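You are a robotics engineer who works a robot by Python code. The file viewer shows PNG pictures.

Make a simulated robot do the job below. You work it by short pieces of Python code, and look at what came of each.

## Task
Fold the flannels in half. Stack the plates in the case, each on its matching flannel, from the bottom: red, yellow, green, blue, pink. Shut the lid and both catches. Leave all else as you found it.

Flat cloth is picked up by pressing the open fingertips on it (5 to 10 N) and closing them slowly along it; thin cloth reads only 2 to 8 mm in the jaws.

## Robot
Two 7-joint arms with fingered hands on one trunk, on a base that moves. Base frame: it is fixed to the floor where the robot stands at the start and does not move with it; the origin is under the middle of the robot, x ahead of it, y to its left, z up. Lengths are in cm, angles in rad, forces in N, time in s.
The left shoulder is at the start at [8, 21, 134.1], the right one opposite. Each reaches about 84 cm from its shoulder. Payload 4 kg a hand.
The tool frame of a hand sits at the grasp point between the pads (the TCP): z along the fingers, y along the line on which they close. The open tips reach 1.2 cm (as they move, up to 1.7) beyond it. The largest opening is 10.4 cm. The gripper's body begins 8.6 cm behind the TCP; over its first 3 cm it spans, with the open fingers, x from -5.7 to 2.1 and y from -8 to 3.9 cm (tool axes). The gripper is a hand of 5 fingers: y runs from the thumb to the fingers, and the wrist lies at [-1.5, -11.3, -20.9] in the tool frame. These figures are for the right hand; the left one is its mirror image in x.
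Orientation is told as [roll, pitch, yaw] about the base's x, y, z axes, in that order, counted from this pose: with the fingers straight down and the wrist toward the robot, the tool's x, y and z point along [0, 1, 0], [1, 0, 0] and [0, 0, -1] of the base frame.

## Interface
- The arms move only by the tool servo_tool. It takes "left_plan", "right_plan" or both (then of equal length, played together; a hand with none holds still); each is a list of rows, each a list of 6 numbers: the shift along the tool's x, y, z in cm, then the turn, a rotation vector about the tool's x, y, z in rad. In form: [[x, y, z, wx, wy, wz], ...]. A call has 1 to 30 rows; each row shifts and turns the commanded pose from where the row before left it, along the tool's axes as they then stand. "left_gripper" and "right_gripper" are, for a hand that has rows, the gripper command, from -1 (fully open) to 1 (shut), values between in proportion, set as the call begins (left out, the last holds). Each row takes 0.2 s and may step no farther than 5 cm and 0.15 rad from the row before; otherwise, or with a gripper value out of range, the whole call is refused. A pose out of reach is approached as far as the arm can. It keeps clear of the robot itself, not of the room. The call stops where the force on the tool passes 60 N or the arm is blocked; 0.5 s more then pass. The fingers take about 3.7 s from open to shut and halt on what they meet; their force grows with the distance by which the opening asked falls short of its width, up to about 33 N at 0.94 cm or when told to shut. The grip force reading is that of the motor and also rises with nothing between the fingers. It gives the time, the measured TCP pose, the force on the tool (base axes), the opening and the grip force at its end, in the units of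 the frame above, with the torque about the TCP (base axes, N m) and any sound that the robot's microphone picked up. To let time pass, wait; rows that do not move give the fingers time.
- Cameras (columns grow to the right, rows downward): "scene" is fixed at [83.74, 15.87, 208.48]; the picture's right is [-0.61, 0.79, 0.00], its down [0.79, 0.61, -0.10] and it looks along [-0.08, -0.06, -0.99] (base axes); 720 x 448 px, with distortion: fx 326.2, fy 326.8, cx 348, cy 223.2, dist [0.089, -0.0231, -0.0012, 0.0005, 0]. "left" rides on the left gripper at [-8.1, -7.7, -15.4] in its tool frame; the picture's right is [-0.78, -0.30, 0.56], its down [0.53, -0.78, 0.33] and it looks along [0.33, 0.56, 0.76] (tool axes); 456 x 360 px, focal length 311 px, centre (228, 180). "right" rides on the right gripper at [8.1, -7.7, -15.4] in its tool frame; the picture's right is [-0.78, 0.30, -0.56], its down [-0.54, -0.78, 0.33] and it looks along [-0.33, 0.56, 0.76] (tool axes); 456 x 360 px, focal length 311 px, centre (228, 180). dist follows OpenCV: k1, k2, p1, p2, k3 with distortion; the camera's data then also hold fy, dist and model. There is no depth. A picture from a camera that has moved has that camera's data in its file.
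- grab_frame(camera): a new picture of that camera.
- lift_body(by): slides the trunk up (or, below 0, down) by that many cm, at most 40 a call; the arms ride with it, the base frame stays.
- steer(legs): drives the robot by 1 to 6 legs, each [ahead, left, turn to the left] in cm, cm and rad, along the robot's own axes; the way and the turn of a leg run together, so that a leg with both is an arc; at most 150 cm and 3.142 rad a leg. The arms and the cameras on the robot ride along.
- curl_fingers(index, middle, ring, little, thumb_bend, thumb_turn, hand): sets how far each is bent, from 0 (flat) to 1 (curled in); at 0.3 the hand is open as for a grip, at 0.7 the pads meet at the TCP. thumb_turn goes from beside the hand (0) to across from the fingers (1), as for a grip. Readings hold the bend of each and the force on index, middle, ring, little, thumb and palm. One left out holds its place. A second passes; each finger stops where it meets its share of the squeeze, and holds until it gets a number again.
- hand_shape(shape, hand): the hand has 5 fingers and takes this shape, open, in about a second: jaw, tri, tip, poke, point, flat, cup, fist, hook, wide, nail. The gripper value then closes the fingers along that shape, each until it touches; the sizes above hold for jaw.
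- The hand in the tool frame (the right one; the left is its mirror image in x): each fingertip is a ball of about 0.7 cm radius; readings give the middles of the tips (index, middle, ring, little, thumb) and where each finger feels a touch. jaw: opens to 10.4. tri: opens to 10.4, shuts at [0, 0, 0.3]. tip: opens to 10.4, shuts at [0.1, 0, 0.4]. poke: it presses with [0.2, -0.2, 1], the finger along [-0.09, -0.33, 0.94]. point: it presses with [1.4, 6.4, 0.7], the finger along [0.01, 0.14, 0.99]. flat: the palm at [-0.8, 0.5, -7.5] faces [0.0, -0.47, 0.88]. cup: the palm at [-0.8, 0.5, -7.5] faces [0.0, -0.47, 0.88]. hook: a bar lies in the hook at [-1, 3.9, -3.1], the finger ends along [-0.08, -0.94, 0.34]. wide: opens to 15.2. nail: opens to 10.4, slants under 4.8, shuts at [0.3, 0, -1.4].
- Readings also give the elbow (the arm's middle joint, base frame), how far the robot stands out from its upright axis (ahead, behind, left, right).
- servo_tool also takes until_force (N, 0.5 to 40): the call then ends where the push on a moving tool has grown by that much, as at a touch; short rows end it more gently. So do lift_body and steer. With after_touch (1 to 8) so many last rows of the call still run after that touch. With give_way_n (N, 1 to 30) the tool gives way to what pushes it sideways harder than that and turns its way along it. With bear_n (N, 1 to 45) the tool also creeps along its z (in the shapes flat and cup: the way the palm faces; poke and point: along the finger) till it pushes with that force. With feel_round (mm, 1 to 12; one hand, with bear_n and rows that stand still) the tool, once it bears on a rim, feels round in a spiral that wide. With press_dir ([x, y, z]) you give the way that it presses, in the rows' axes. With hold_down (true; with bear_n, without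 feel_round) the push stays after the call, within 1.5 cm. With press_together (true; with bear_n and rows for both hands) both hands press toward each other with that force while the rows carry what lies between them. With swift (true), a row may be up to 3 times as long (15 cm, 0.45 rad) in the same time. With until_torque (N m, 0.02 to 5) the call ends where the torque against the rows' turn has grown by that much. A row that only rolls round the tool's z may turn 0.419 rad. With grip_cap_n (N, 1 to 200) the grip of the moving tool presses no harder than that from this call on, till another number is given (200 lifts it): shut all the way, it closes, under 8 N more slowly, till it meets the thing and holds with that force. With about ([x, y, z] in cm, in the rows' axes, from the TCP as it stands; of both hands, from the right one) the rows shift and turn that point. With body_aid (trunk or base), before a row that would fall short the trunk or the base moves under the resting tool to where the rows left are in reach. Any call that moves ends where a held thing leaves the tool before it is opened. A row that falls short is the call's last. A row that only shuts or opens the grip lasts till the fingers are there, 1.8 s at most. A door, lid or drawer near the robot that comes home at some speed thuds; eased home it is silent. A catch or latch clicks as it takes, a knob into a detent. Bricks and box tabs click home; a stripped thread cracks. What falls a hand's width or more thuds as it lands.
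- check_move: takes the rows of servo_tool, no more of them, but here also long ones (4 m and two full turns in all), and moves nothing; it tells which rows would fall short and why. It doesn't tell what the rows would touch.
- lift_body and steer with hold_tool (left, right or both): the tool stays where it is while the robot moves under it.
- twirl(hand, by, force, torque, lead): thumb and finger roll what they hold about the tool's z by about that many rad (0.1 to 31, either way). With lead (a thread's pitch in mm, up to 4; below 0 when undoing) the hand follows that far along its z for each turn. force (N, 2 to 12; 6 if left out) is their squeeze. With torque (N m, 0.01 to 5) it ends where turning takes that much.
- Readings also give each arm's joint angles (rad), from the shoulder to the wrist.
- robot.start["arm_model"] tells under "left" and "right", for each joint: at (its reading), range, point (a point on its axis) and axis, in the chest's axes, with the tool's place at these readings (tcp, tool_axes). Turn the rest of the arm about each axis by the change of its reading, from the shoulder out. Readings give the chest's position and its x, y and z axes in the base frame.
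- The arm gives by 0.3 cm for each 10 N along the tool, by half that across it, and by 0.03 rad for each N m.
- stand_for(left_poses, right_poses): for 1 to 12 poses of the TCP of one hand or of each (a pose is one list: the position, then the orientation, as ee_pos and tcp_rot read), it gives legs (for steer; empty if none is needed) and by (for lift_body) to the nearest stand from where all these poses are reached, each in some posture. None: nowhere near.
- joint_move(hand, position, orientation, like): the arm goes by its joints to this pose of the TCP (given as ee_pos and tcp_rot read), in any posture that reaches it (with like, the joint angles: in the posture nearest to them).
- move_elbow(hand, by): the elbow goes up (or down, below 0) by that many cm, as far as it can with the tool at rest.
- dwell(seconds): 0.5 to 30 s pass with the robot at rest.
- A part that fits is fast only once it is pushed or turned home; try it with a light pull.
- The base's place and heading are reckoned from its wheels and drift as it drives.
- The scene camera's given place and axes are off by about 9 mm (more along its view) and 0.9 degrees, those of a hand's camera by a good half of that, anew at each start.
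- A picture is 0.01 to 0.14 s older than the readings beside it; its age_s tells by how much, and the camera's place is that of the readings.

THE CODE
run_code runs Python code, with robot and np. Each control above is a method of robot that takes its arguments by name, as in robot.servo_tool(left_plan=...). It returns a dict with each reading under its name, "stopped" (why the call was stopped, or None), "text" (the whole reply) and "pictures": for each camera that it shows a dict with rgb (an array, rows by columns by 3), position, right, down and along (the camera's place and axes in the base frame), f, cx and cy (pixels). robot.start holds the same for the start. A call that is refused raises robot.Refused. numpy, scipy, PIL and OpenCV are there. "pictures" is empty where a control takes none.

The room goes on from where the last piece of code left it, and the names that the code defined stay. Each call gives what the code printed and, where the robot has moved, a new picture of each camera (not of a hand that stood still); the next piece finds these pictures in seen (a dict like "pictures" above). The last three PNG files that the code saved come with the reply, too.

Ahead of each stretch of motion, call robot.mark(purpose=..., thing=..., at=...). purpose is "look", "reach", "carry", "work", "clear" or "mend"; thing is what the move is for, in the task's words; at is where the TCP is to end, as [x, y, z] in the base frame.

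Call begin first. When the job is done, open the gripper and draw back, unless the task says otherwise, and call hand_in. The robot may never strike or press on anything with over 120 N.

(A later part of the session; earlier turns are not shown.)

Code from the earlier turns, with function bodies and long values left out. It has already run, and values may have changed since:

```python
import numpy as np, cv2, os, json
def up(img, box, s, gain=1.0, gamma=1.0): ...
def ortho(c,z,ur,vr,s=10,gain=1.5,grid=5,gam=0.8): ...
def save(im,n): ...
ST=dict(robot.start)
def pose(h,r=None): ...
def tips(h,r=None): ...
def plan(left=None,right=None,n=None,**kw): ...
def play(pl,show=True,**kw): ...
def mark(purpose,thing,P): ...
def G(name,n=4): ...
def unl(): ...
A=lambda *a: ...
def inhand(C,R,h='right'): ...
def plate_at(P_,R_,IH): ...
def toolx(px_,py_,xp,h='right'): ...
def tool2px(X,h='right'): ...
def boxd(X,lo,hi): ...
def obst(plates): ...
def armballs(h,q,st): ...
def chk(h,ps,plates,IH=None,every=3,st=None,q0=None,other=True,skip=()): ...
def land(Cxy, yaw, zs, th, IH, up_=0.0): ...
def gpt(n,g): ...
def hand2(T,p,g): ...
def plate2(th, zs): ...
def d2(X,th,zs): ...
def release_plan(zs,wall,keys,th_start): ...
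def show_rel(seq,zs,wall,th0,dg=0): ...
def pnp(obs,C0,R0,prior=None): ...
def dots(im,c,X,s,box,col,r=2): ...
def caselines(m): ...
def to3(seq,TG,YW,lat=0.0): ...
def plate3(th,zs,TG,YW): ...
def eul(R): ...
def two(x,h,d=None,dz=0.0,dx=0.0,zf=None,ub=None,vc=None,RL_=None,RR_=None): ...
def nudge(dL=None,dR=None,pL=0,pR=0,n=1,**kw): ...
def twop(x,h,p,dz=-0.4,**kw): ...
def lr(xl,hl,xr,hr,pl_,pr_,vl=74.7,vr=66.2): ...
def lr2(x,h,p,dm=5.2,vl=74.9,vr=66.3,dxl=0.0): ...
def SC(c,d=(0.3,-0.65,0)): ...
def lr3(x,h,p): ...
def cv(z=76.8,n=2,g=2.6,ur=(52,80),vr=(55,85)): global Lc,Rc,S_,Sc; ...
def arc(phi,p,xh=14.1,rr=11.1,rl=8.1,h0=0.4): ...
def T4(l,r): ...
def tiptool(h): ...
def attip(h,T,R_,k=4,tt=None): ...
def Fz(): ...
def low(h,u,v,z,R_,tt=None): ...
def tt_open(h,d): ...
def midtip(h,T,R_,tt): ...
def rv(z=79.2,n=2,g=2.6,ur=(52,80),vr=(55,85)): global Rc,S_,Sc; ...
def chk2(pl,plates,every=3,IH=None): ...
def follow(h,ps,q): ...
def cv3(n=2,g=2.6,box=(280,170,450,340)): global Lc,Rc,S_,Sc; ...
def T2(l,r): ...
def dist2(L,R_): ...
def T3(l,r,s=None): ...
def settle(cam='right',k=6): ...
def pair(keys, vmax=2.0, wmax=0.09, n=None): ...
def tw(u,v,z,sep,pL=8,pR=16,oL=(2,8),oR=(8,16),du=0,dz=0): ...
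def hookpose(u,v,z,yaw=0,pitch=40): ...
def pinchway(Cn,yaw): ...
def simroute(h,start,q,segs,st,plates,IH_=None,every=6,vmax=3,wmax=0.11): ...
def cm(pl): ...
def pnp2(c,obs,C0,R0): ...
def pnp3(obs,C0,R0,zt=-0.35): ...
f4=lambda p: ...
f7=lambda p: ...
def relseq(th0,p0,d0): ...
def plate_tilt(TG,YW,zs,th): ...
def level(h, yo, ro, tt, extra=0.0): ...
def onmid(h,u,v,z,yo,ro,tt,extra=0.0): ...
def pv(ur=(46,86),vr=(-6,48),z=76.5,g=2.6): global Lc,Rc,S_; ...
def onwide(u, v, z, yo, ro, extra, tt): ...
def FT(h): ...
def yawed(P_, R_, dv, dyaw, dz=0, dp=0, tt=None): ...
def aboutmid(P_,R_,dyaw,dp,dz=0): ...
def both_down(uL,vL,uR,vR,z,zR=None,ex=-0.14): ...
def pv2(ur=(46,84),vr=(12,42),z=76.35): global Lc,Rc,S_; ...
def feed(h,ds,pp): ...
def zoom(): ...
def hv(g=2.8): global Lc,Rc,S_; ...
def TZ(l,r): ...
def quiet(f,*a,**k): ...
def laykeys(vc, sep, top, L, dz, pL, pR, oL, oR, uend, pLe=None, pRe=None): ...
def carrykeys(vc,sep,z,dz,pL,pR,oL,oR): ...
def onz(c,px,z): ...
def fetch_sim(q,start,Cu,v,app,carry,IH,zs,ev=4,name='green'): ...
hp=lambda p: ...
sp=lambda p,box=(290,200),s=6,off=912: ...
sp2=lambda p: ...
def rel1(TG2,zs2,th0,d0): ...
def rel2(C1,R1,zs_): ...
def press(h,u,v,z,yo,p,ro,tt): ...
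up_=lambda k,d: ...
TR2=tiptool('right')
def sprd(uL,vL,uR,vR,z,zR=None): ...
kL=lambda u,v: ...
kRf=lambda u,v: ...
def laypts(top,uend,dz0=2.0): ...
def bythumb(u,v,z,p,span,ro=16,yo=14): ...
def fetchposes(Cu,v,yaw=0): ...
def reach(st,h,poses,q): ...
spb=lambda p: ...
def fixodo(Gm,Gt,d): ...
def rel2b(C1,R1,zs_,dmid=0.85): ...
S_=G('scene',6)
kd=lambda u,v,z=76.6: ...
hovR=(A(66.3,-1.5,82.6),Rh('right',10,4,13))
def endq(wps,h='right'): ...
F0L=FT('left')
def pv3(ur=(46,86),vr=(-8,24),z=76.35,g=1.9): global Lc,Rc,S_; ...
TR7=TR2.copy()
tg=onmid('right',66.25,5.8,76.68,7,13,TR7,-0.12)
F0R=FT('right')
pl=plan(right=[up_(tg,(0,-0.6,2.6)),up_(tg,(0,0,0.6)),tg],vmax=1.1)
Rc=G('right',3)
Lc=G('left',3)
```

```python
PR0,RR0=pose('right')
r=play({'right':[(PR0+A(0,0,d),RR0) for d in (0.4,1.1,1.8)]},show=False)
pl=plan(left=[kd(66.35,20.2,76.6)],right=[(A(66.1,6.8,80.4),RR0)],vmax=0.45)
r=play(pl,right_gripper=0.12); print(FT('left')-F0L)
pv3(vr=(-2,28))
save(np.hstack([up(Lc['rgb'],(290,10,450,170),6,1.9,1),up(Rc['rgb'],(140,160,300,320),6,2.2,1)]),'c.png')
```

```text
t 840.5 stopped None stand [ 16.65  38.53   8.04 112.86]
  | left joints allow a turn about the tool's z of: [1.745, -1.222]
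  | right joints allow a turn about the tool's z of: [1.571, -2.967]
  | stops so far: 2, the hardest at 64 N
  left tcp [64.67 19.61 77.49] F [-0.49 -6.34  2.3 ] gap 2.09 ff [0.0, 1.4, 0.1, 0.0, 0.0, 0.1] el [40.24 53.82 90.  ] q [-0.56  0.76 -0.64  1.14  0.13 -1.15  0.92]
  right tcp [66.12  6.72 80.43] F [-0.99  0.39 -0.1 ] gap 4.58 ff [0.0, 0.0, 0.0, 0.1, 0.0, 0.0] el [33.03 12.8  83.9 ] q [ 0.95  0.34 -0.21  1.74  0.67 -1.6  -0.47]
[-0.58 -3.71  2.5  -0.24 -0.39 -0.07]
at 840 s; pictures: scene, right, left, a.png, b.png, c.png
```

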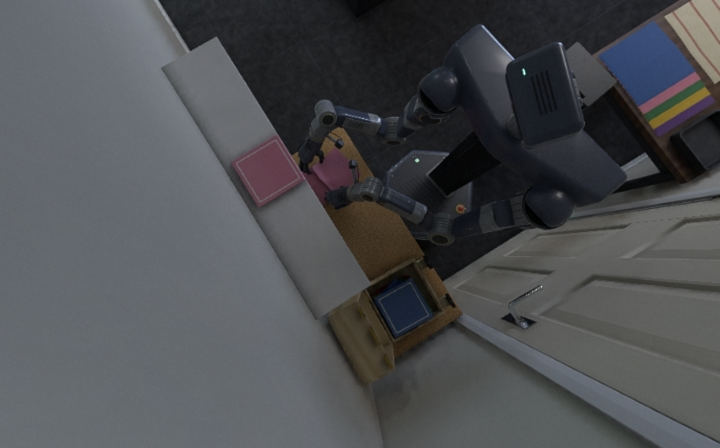

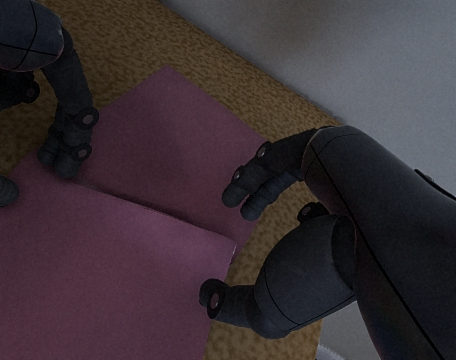

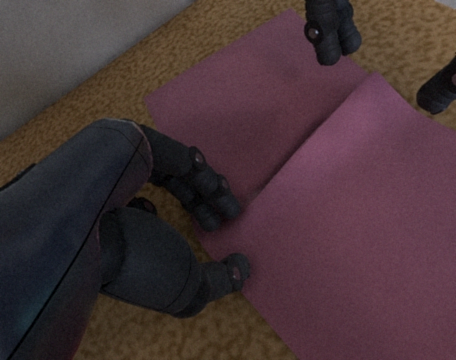

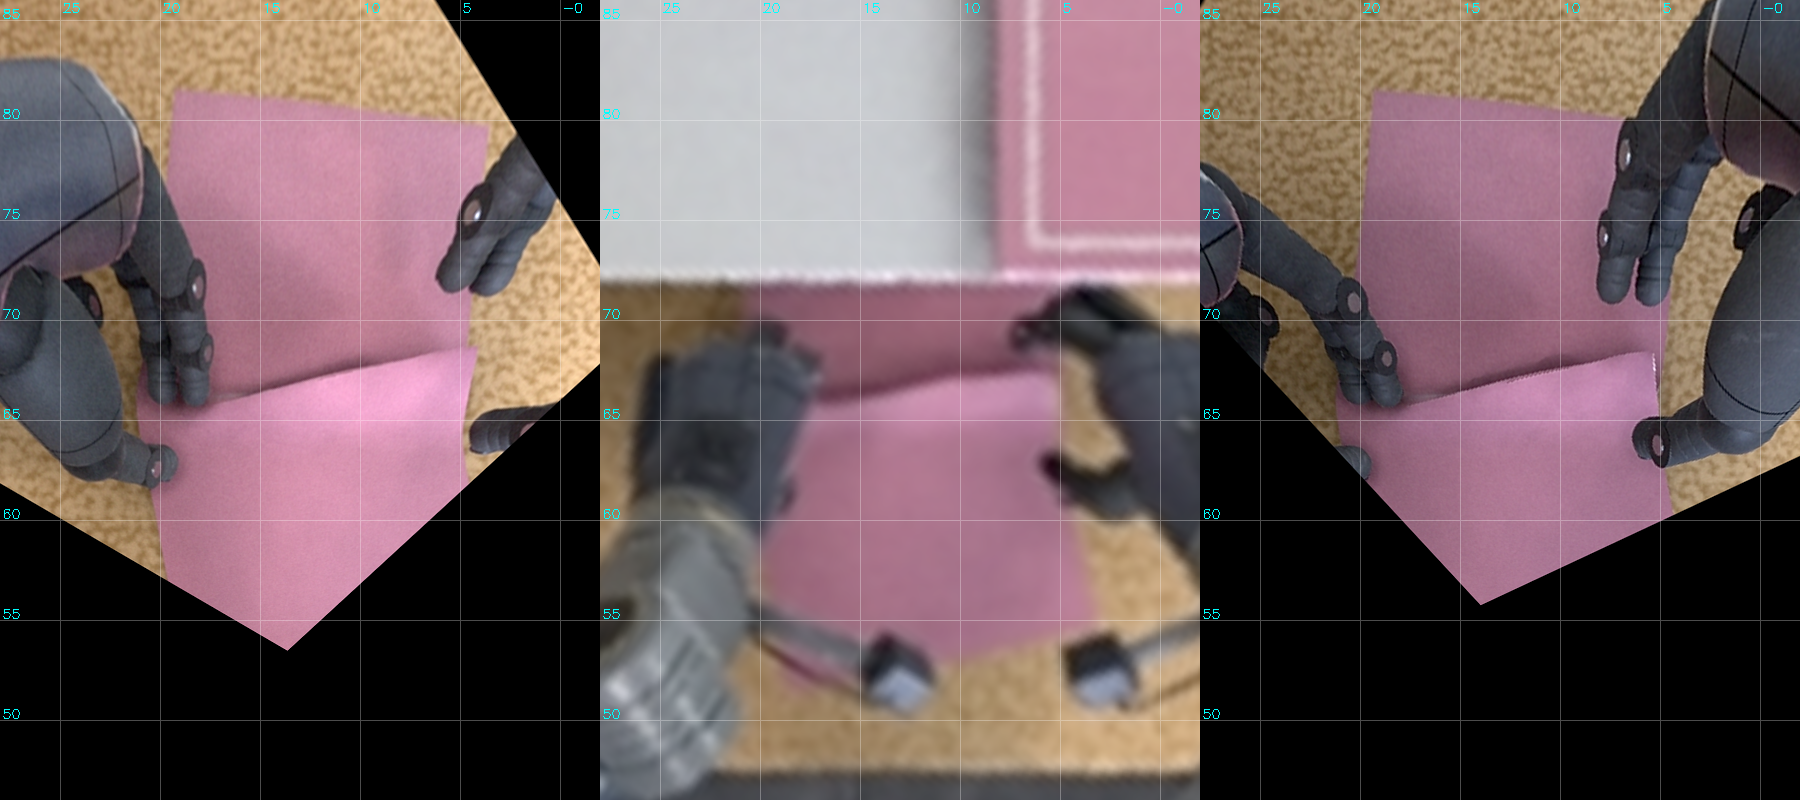

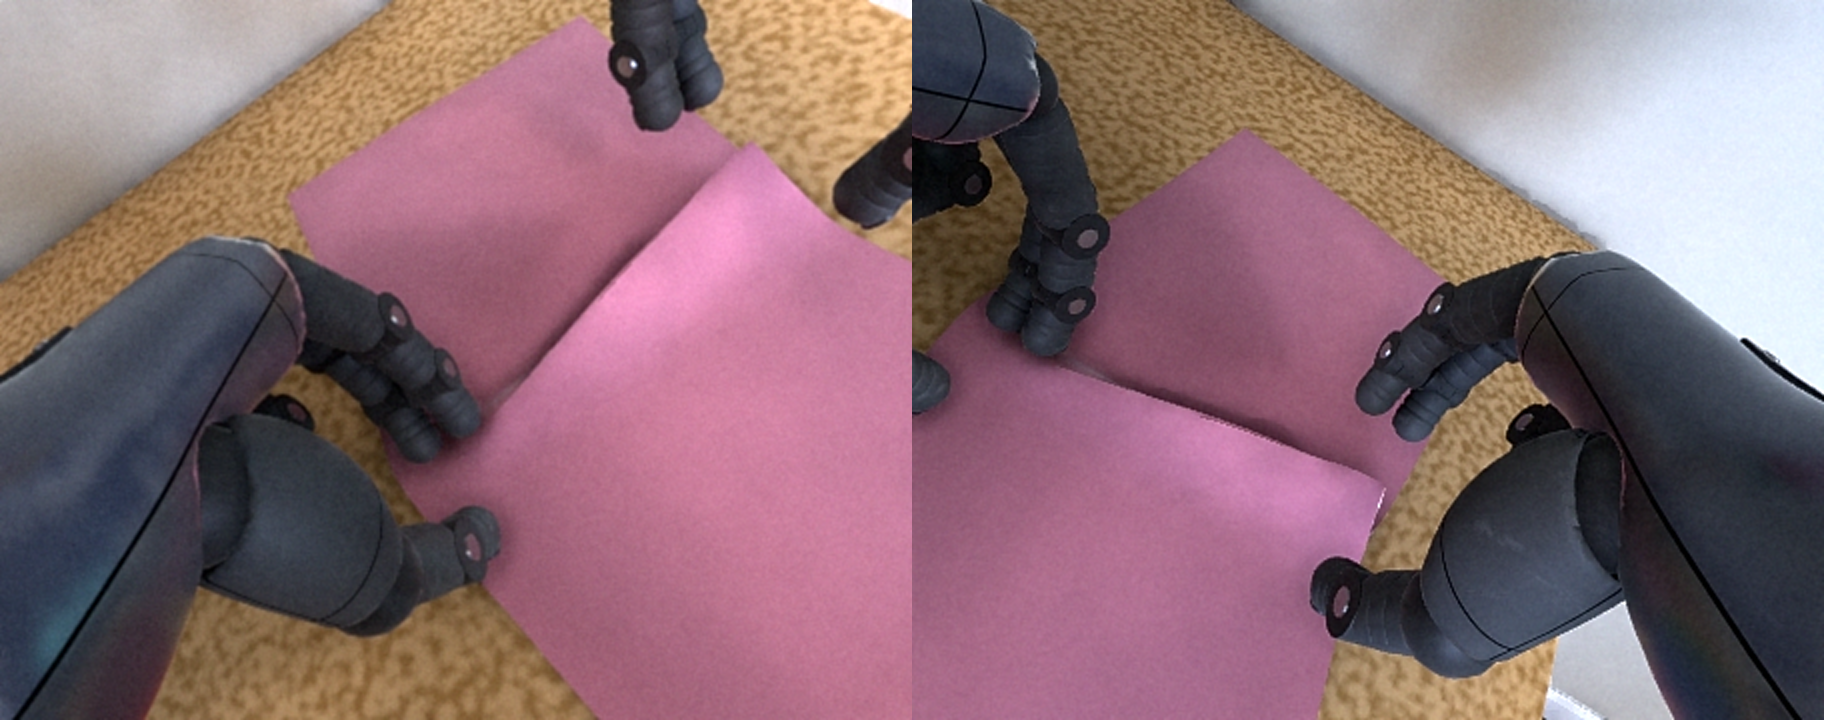

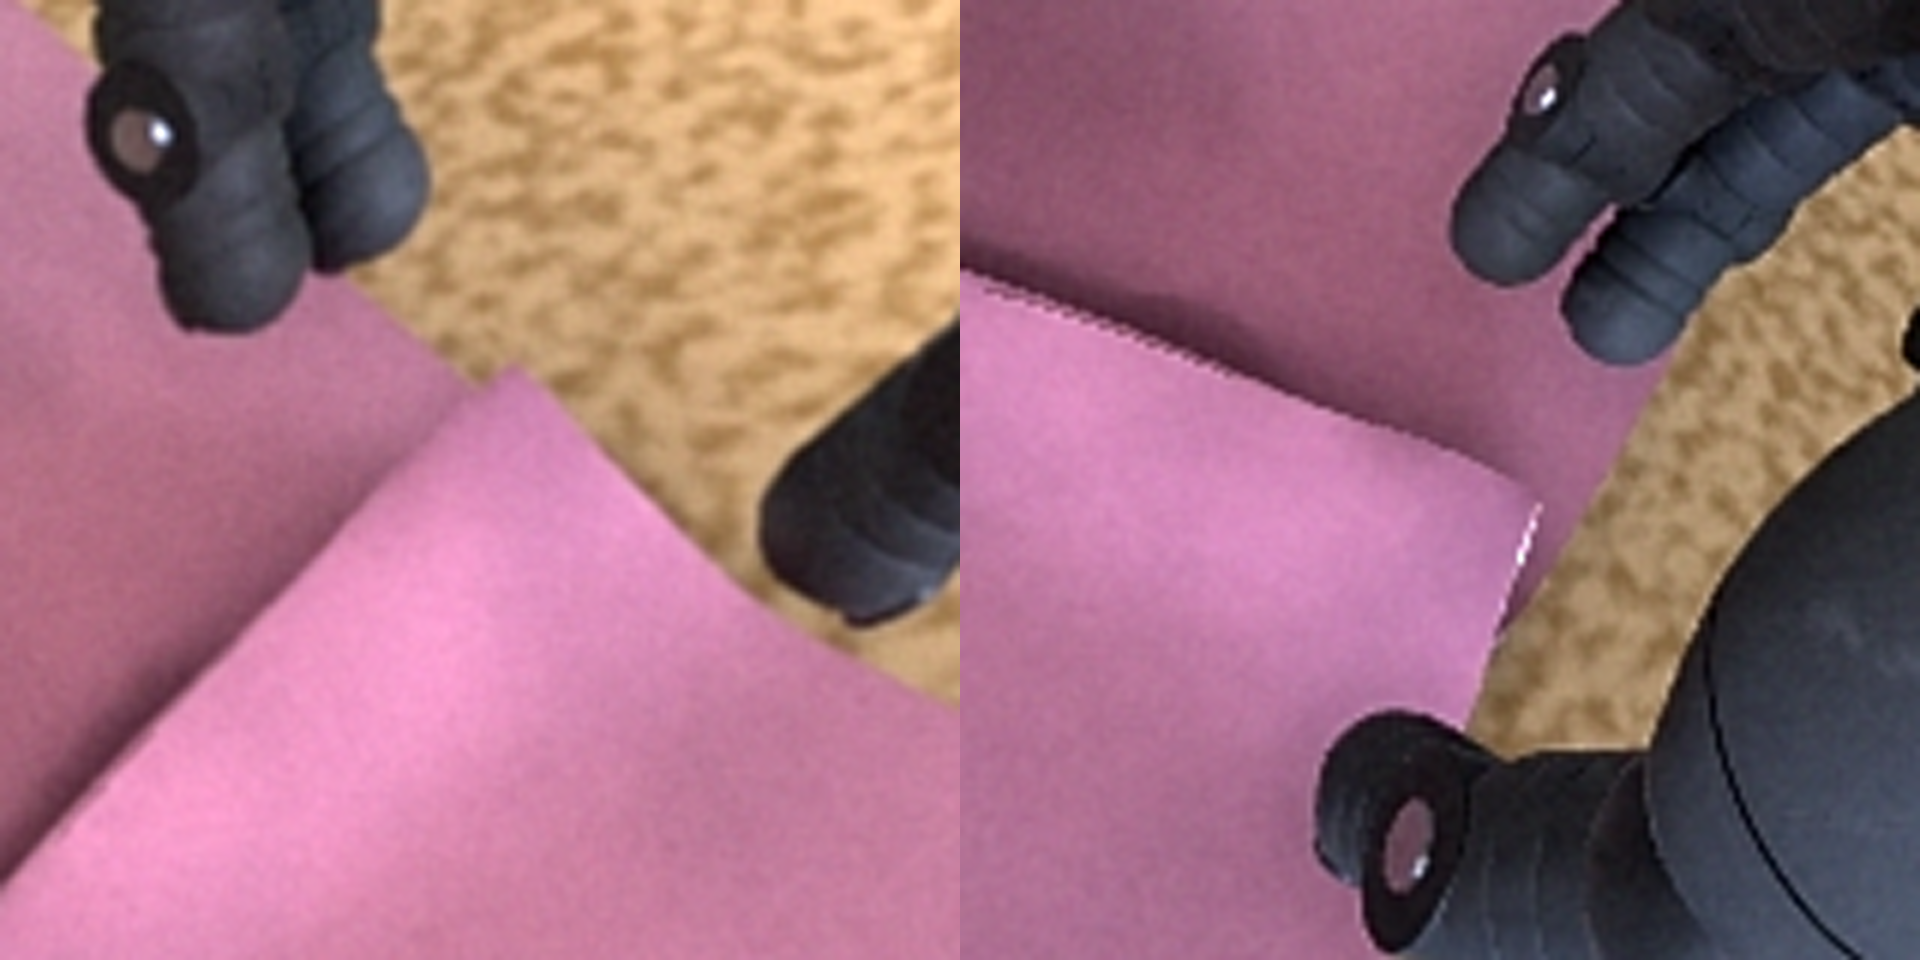

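```python
print('nose',T2((752,145),(1386,488)),T2((655,237),(1283,441)))
TR8=tiptool('right'); TR8[[0,1],1]-=0.66; TR8[4,1]+=0.66; print(TR8[[0,1,4]])
def bymid(u,v,z,extra):
    P_,R_=onmid('right',0,0,z,8,13,TR8,extra); m=P_+R_@TR8[1]; return (P_+A(u-m[0],v-m[1],0),R_)
a=bymid(68.5,6.5,76.66,-1.0); b=bymid(70.7,6.8,76.66,-1.1); c_=bymid(70.7,6.8,76.68,-0.14)
for k in (a,b,c_): print(np.round(k[0]+TR8@k[1].T,2)[[0,1,4]].tolist(),eul(k[1]),dist2(pose('left'),k)[0])
F0R=FT('right')
pl=plan(right=[up_(a,(0.2,0,1.6)),up_(a,(0,0,0.5)),a],vmax=0.9); print(cm(pl)[0])
r=play(pl,right_gripper=0.38); print(FT('right')-F0R,tips('right')[[0,1,4]])
pl=plan(right=[b],vmax=0.5); r=play(pl); print(FT('right')-F0R,tips('right')[[0,1,4]])
pv3(vr=(-2,28))
save(np.hstack([up(Lc['rgb'],(290,10,450,170),6,1.9,1),up(Rc['rgb'],(140,160,300,320),6,2.2,1)]),'c.png')
```

```text
nose (array([67.09,  5.8 , 78.55]), [array([-0.6, -0.5]), array([-0.2,  0.6])]) (array([67.08,  9.64, 77.53]), [array([-0.8, -0.7]), array([-0.3,  0.9])])
[[ 0.73  2.4   0.3 ]
 [-0.91  2.31  0.41]
 [-0.02 -2.49  0.29]]
[[68.44, 8.08, 77.12], [68.5, 6.5, 76.66], [63.72, 6.68, 77.66]] [ 8  8 13] 3.8491925397540534
[[70.65, 8.38, 77.11], [70.7, 6.8, 76.66], [65.95, 6.98, 77.76]] [ 8  9 13] 5.090602643047438
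[[70.55, 8.37, 77.16], [70.7, 6.8, 76.68], [65.82, 6.96, 76.82]] [ 8 -2 13] 3.5427427581104585
every row is in reach
t 842.2 stopped None stand [ 16.65  38.53   8.04 112.87]
  | right joints allow a turn about the tool's z of: [1.571, -2.618]
  | stops so far: 2, the hardest at 64 N
  right tcp [66.24  7.05 77.69] F [0.51 1.24 3.2 ] gap 3.06 ff [0.1, 0.0, 0.0, 0.0, 0.0, 0.0] el [34.88 11.57 84.6 ] q [ 0.9   0.41 -0.27  1.62  0.56 -1.66 -0.4 ]
[ 1.5   0.86  3.3  -0.09  0.1   0.37] [[68.35  8.27 77.11]
 [68.43  6.56 76.82]
 [63.84  6.83 77.71]]
t 844.1 stopped None stand [ 16.65  38.53   8.04 112.86]
  | right joints allow a turn about the tool's z of: [1.571, -1.745]
  | stops so far: 2, the hardest at 64 N
  right tcp [68.3   7.26 77.65] F [-4.35  0.88  5.1 ] gap 3.06 ff [0.0, 0.2, 0.0, 0.0, 0.0, 0.0] el [36.65 10.53 85.4 ] q [ 0.85  0.48 -0.28  1.52  0.55 -1.64 -0.36]
[-3.36  0.5   5.2  -0.19  0.04 -0.01] [[70.4   8.48 77.  ]
 [70.54  6.81 76.76]
 [65.91  7.04 77.74]]
at 844 s; pictures: scene, right, a.png, b.png, c.png
```

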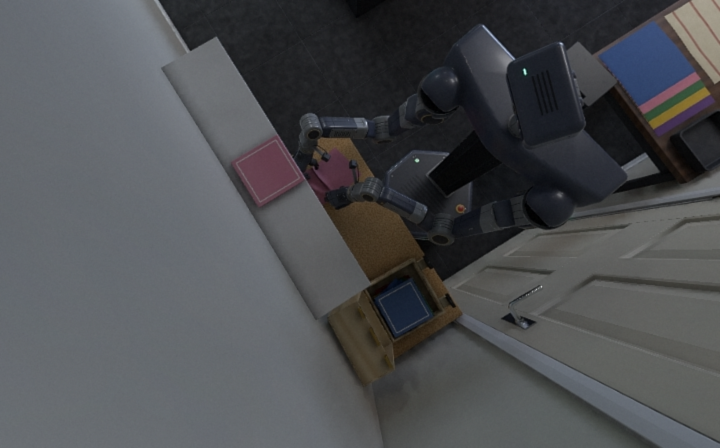

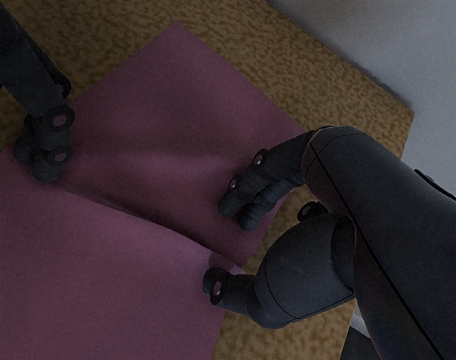

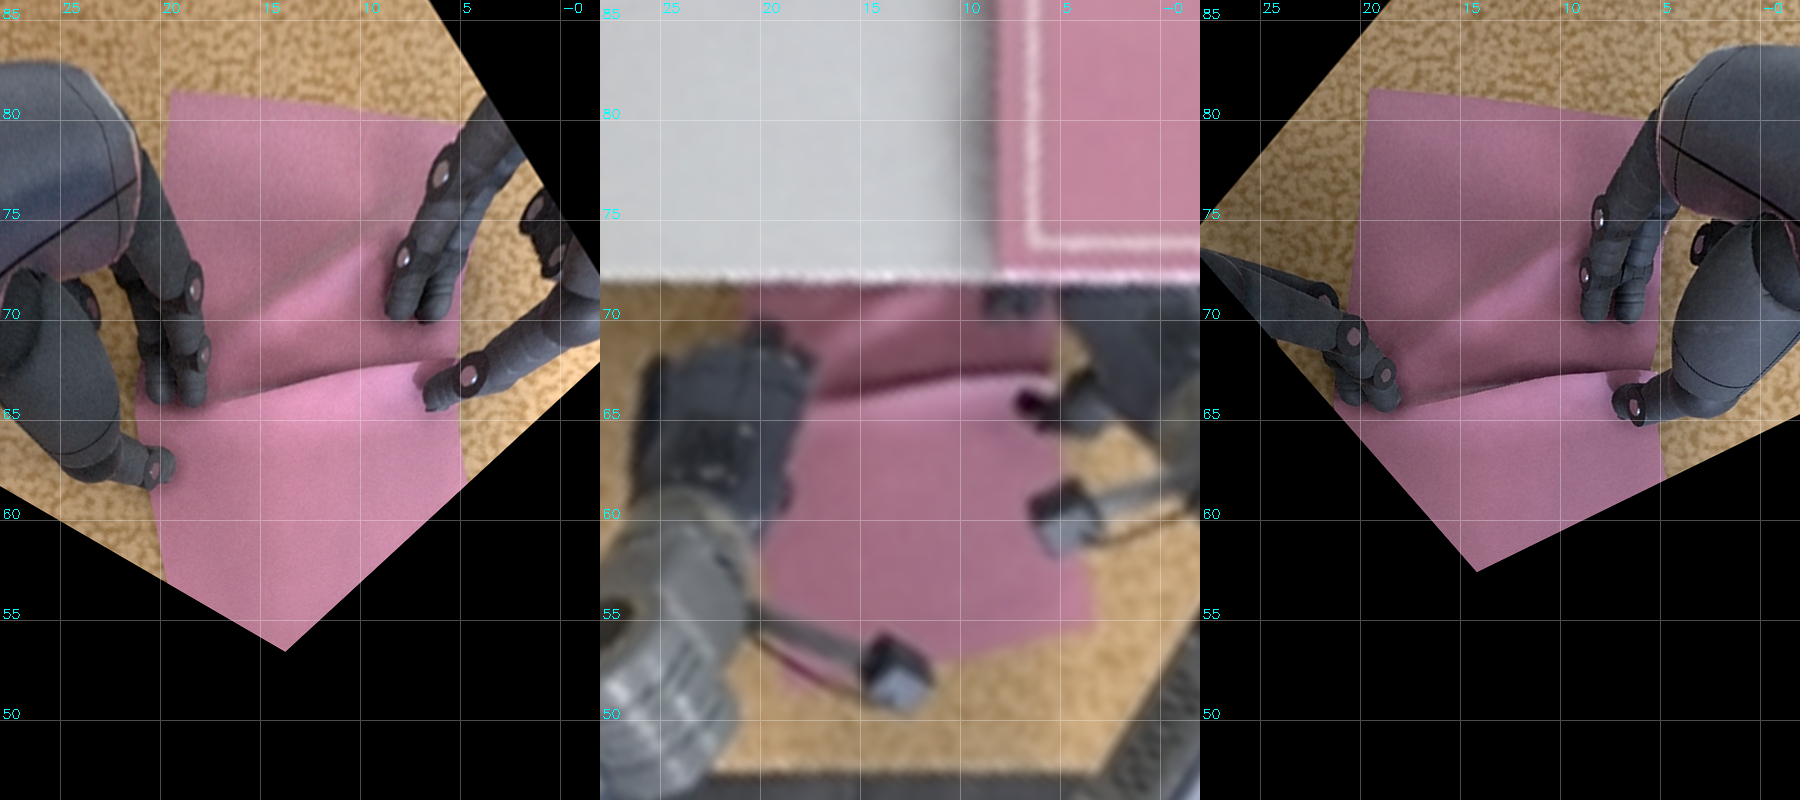

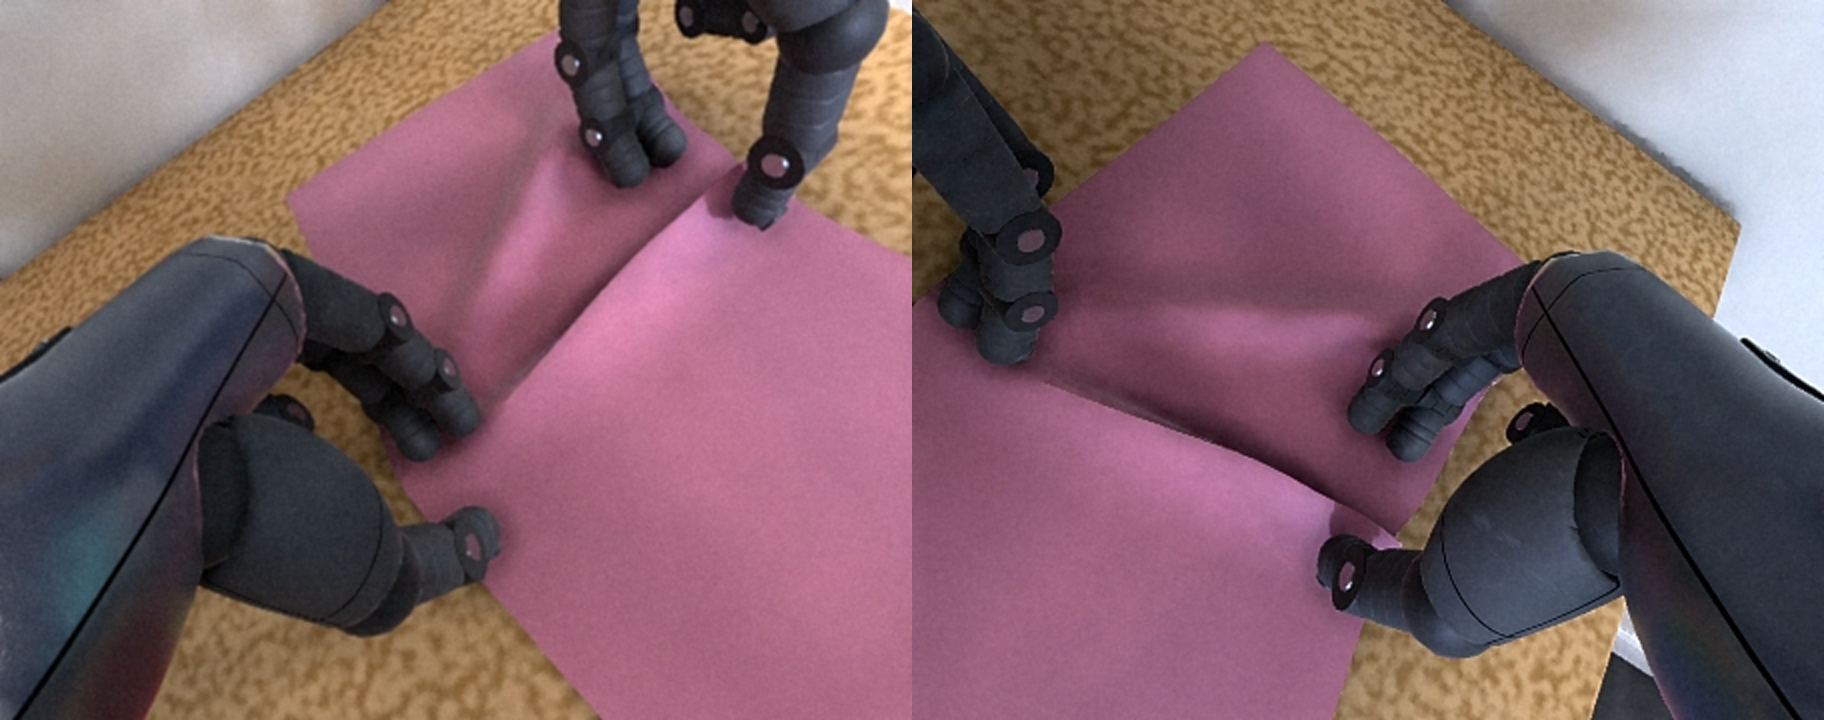

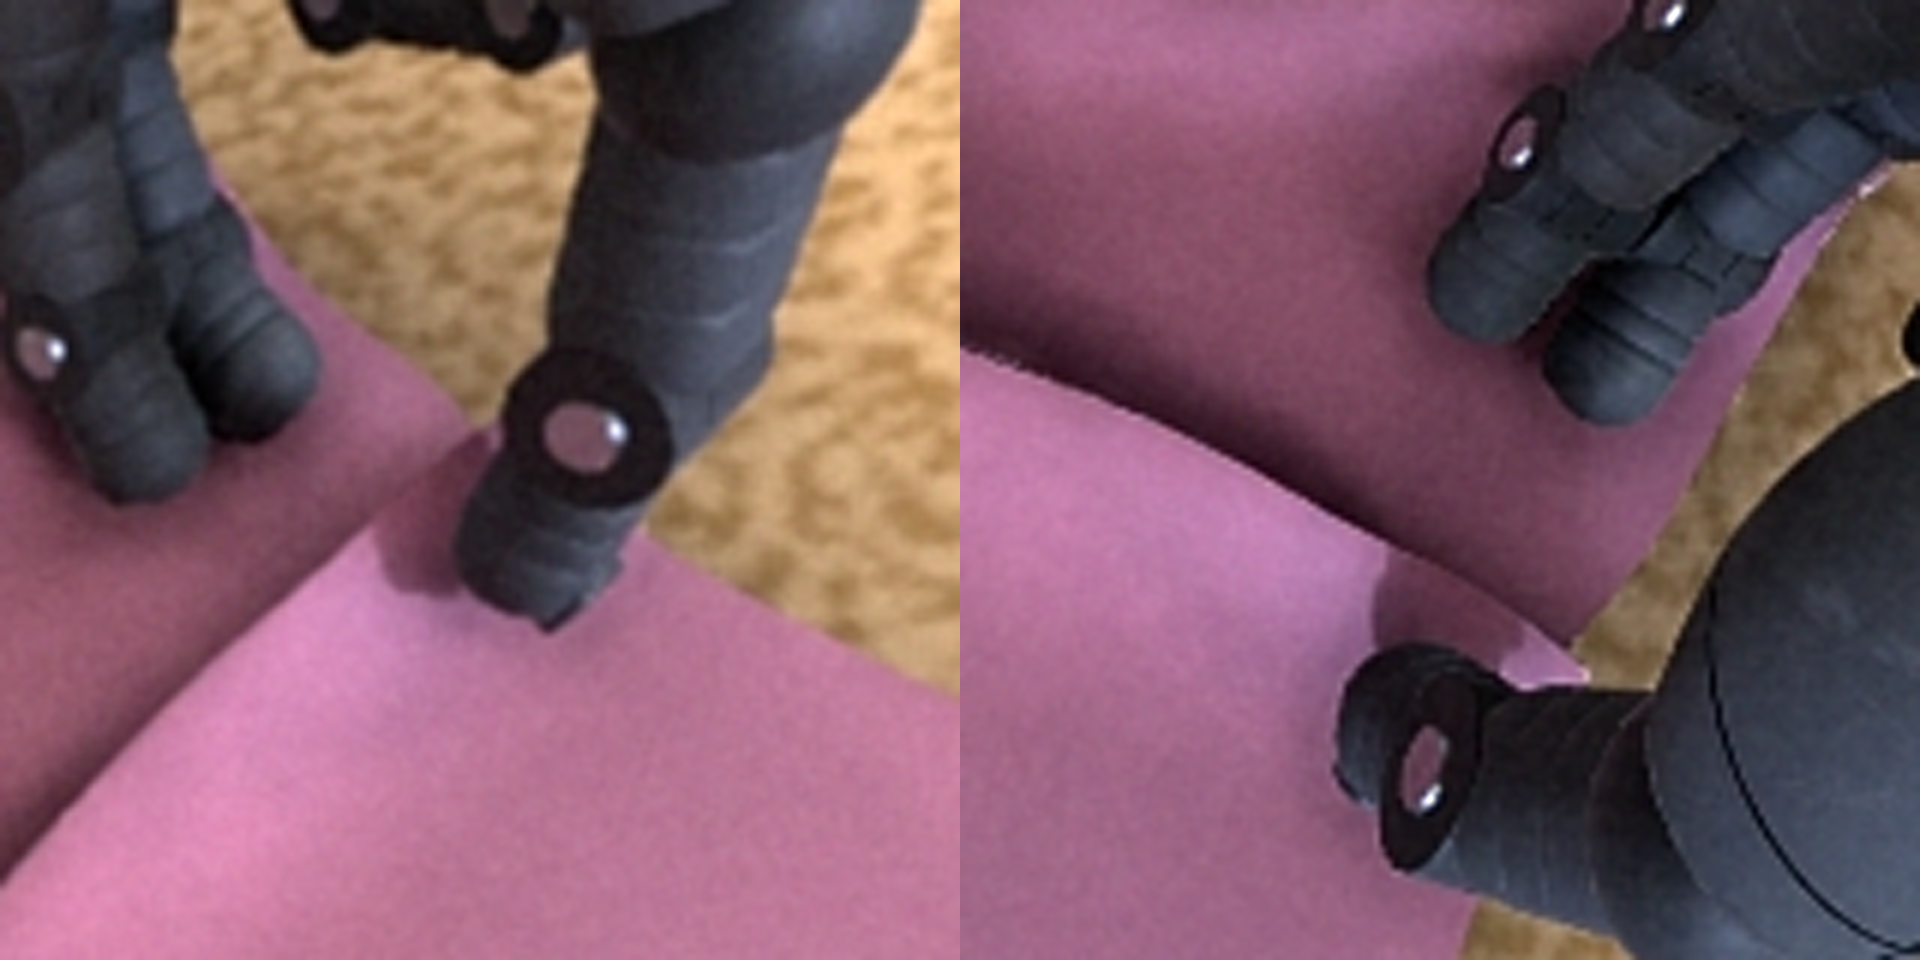

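```python
TR8=tiptool('right')
c_=bymid(70.45,6.8,76.70,-0.14); print(np.round(c_[0]+TR8@c_[1].T,2)[[0,1,4]].tolist())
pl=plan(right=[c_],vmax=0.5,wmax=0.07); r=play(pl); print(FT('right')-F0R,tips('right')[[0,1,4]])
Rc=G('right',3);Lc=G('left',3); im1=np.hstack([up(Lc['rgb'],(290,10,450,170),4,1.9,1),up(Rc['rgb'],(140,160,300,320),4,2.2,1)])
pl={'right':[(c_[0]+A(-du,-0.14*du,-dz),c_[1]) for du,dz in ((0.2,0.02),(0.5,0.04),(0.8,0.05),(1.0,0.05))]}
r=play(pl,right_gripper=0.62,grip_cap_n=14); print(FT('right')-F0R,tips('right')[[0,1,4]])
pv3(vr=(-2,28))
save(np.vstack([im1,np.hstack([up(Lc['rgb'],(290,10,450,170),4,1.9,1),up(Rc['rgb'],(140,160,300,320),4,2.2,1)])]),'c.png')
```

```text
[[70.26, 8.47, 76.95], [70.45, 6.8, 76.7], [65.72, 7.02, 76.84]]
t 845.4 stopped None stand [ 16.65  38.53   8.04 112.86]
  | right joints allow a turn about the tool's z of: [2.269, -2.618]
  | stops so far: 2, the hardest at 64 N
  right tcp [68.07  7.21 77.41] F [-4.75  0.21  7.2 ] gap 3.06 ff [0.0, 1.5, 0.0, 0.0, 0.0, 0.0] el [33.7  12.73 84.1 ] q [ 0.9   0.36 -0.23  1.62  0.62 -1.51 -0.48]
[-3.76 -0.18  7.3   0.17  0.16  0.27] [[70.24  8.43 77.17]
 [70.47  6.71 76.88]
 [65.7   7.   77.07]]
t 846.7 stopped None stand [ 16.66  38.53   8.04 112.86]
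  | right joints allow a turn about the tool's z of: [2.269, -2.793]
  | stops so far: 2, the hardest at 64 N
  right tcp [67.49  7.17 77.22] F [4.32 0.38 9.3 ] gap 1.81 ff [0.1, 2.5, 0.0, 0.0, 0.0, 0.0] el [33.11 13.16 83.8 ] q [ 0.92  0.33 -0.22  1.64  0.64 -1.51 -0.52]
[ 5.31 -0.01  9.4   0.05 -0.23  0.28] [[68.29  8.16 77.27]
 [69.39  6.59 76.87]
 [66.9   7.19 77.24]]
at 847 s; pictures: scene, right, a.png, b.png, c.png
```

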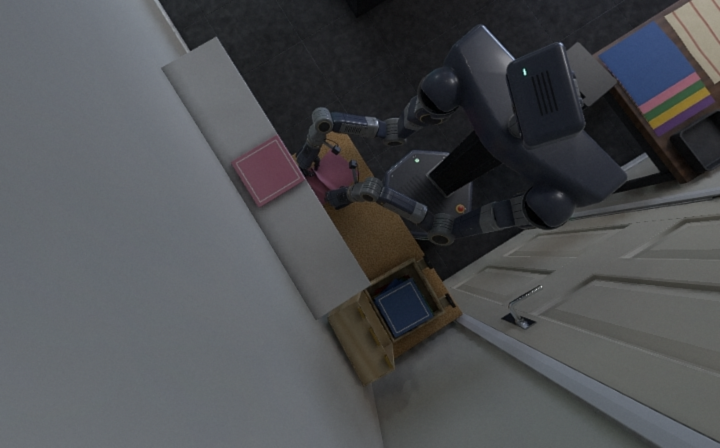

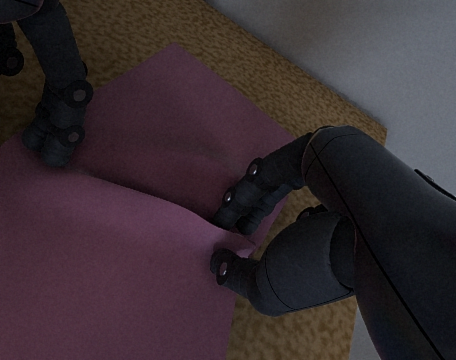

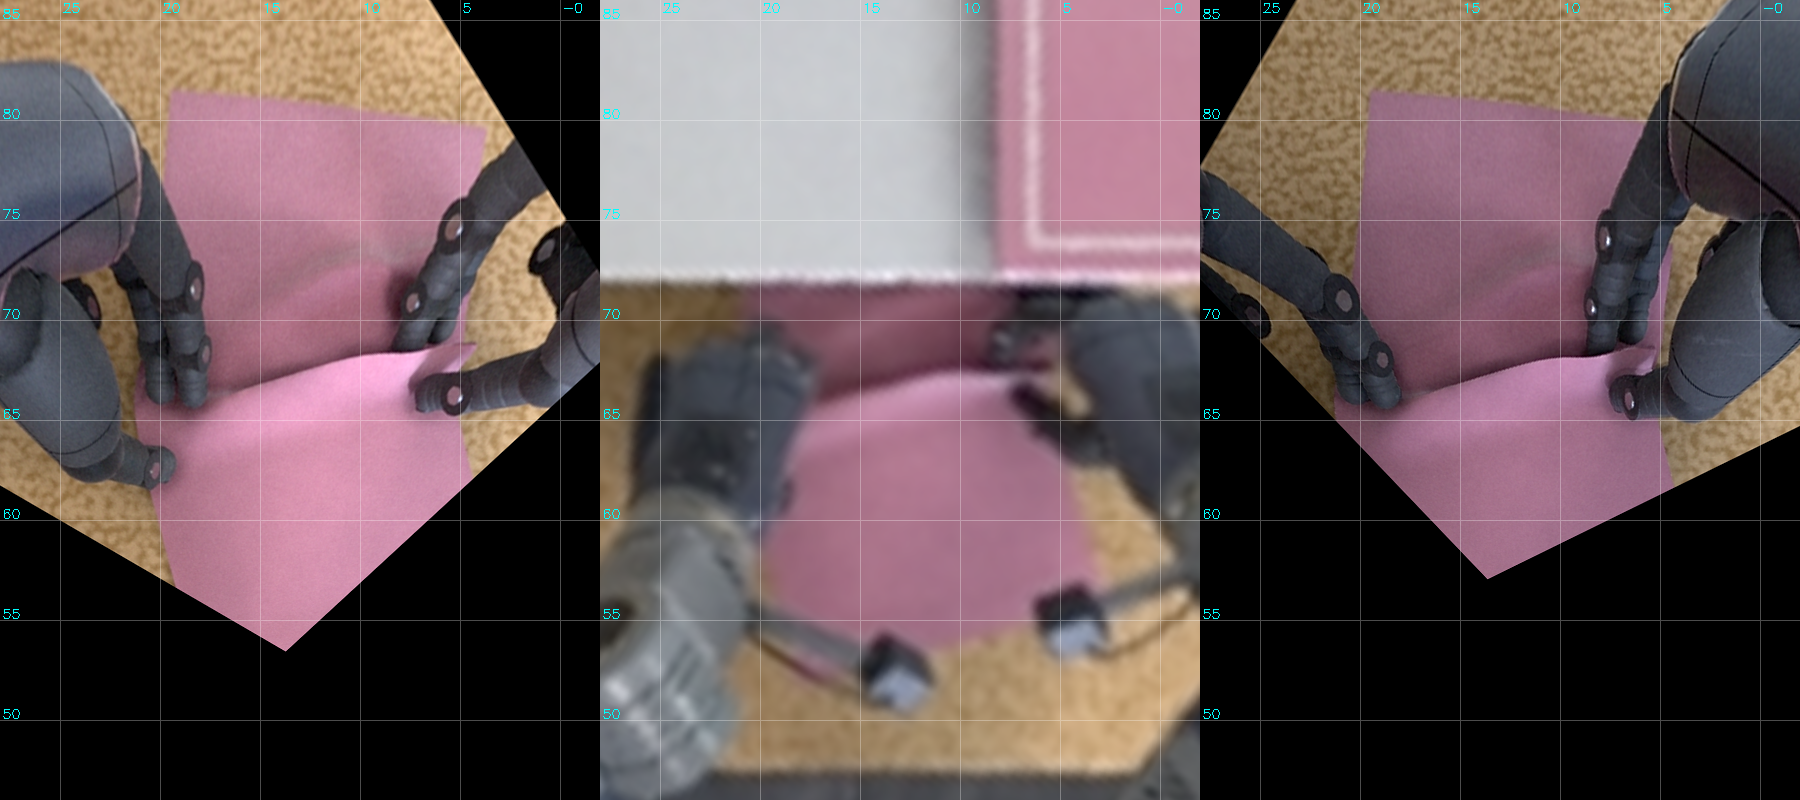

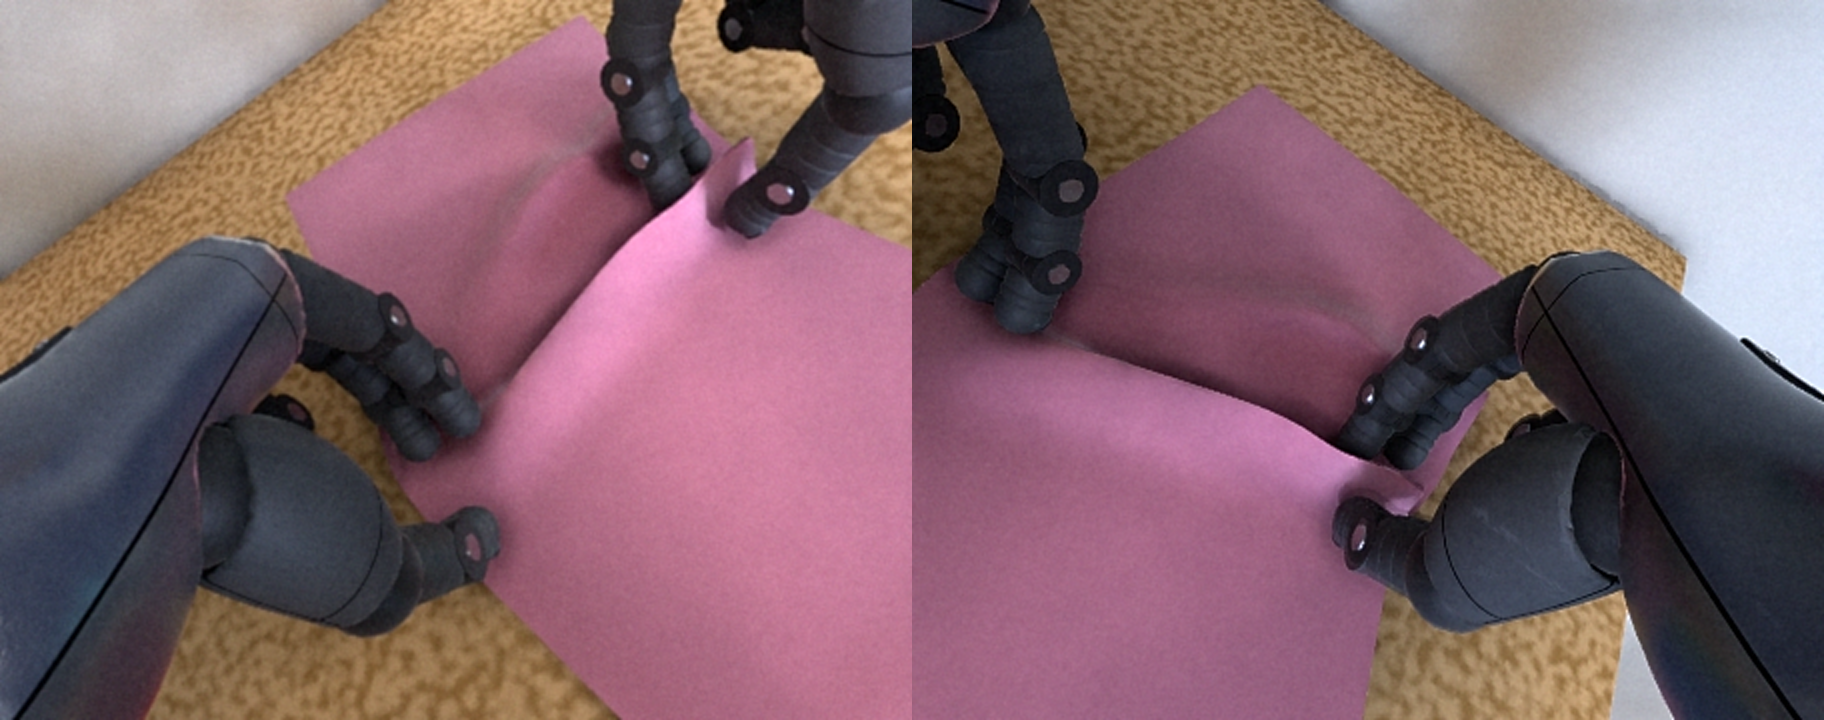

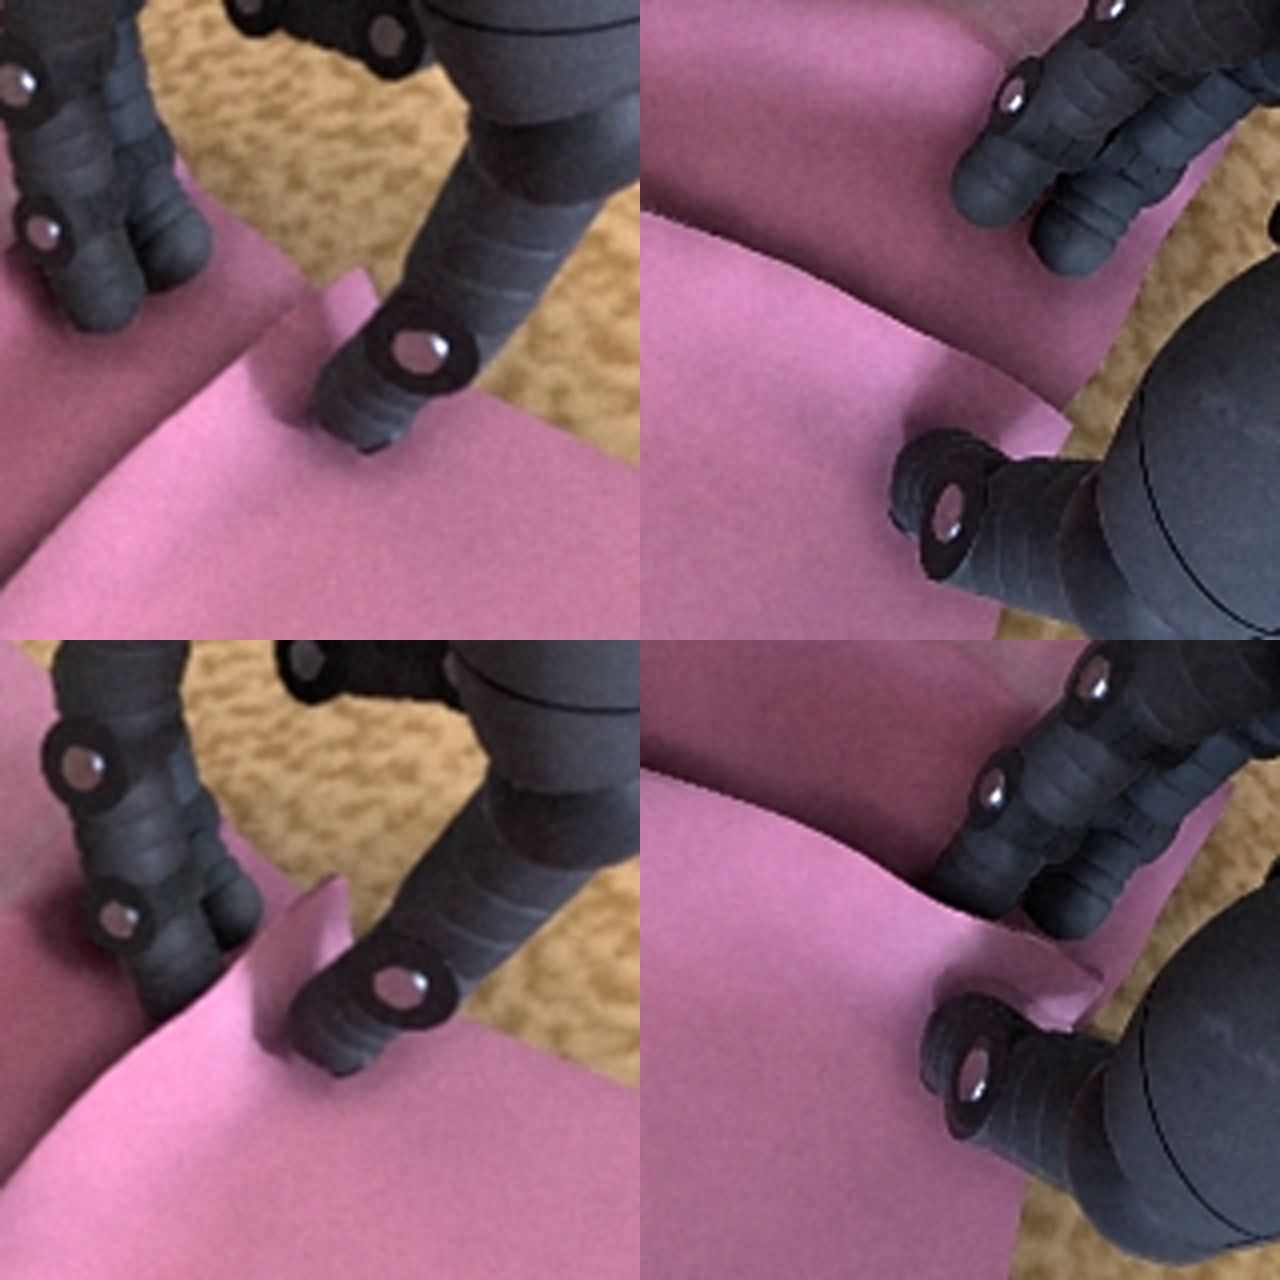

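```python
import inspect
print(pose('left')[0],pose('right')[0],FT('left'),FT('right'),ST['right_finger_gap'],ST['right_finger forces'])
print(tips('right'),tips('left'))
pv3((52,84),(-2,28))
```

```text
[64.66 19.68 77.48] [67.49  7.17 77.22] [-0.92 -5.43  2.1   0.31 -0.29  0.18] [ 4.32  0.38  9.3  -0.13 -0.39  0.17] 1.81 [0.1, 2.5, 0.0, 0.0, 0.0, 0.0]
[[68.29  8.16 77.27]
 [69.39  6.59 76.87]
 [67.22  3.27 82.64]
 [67.27  2.06 82.92]
 [66.9   7.19 77.24]] [[66.14 18.58 77.23]
 [66.5  20.09 76.84]
 [64.87 23.54 82.21]
 [65.   24.84 82.56]
 [62.75 20.   77.25]]
at 847 s; pictures: a.png, b.png
```

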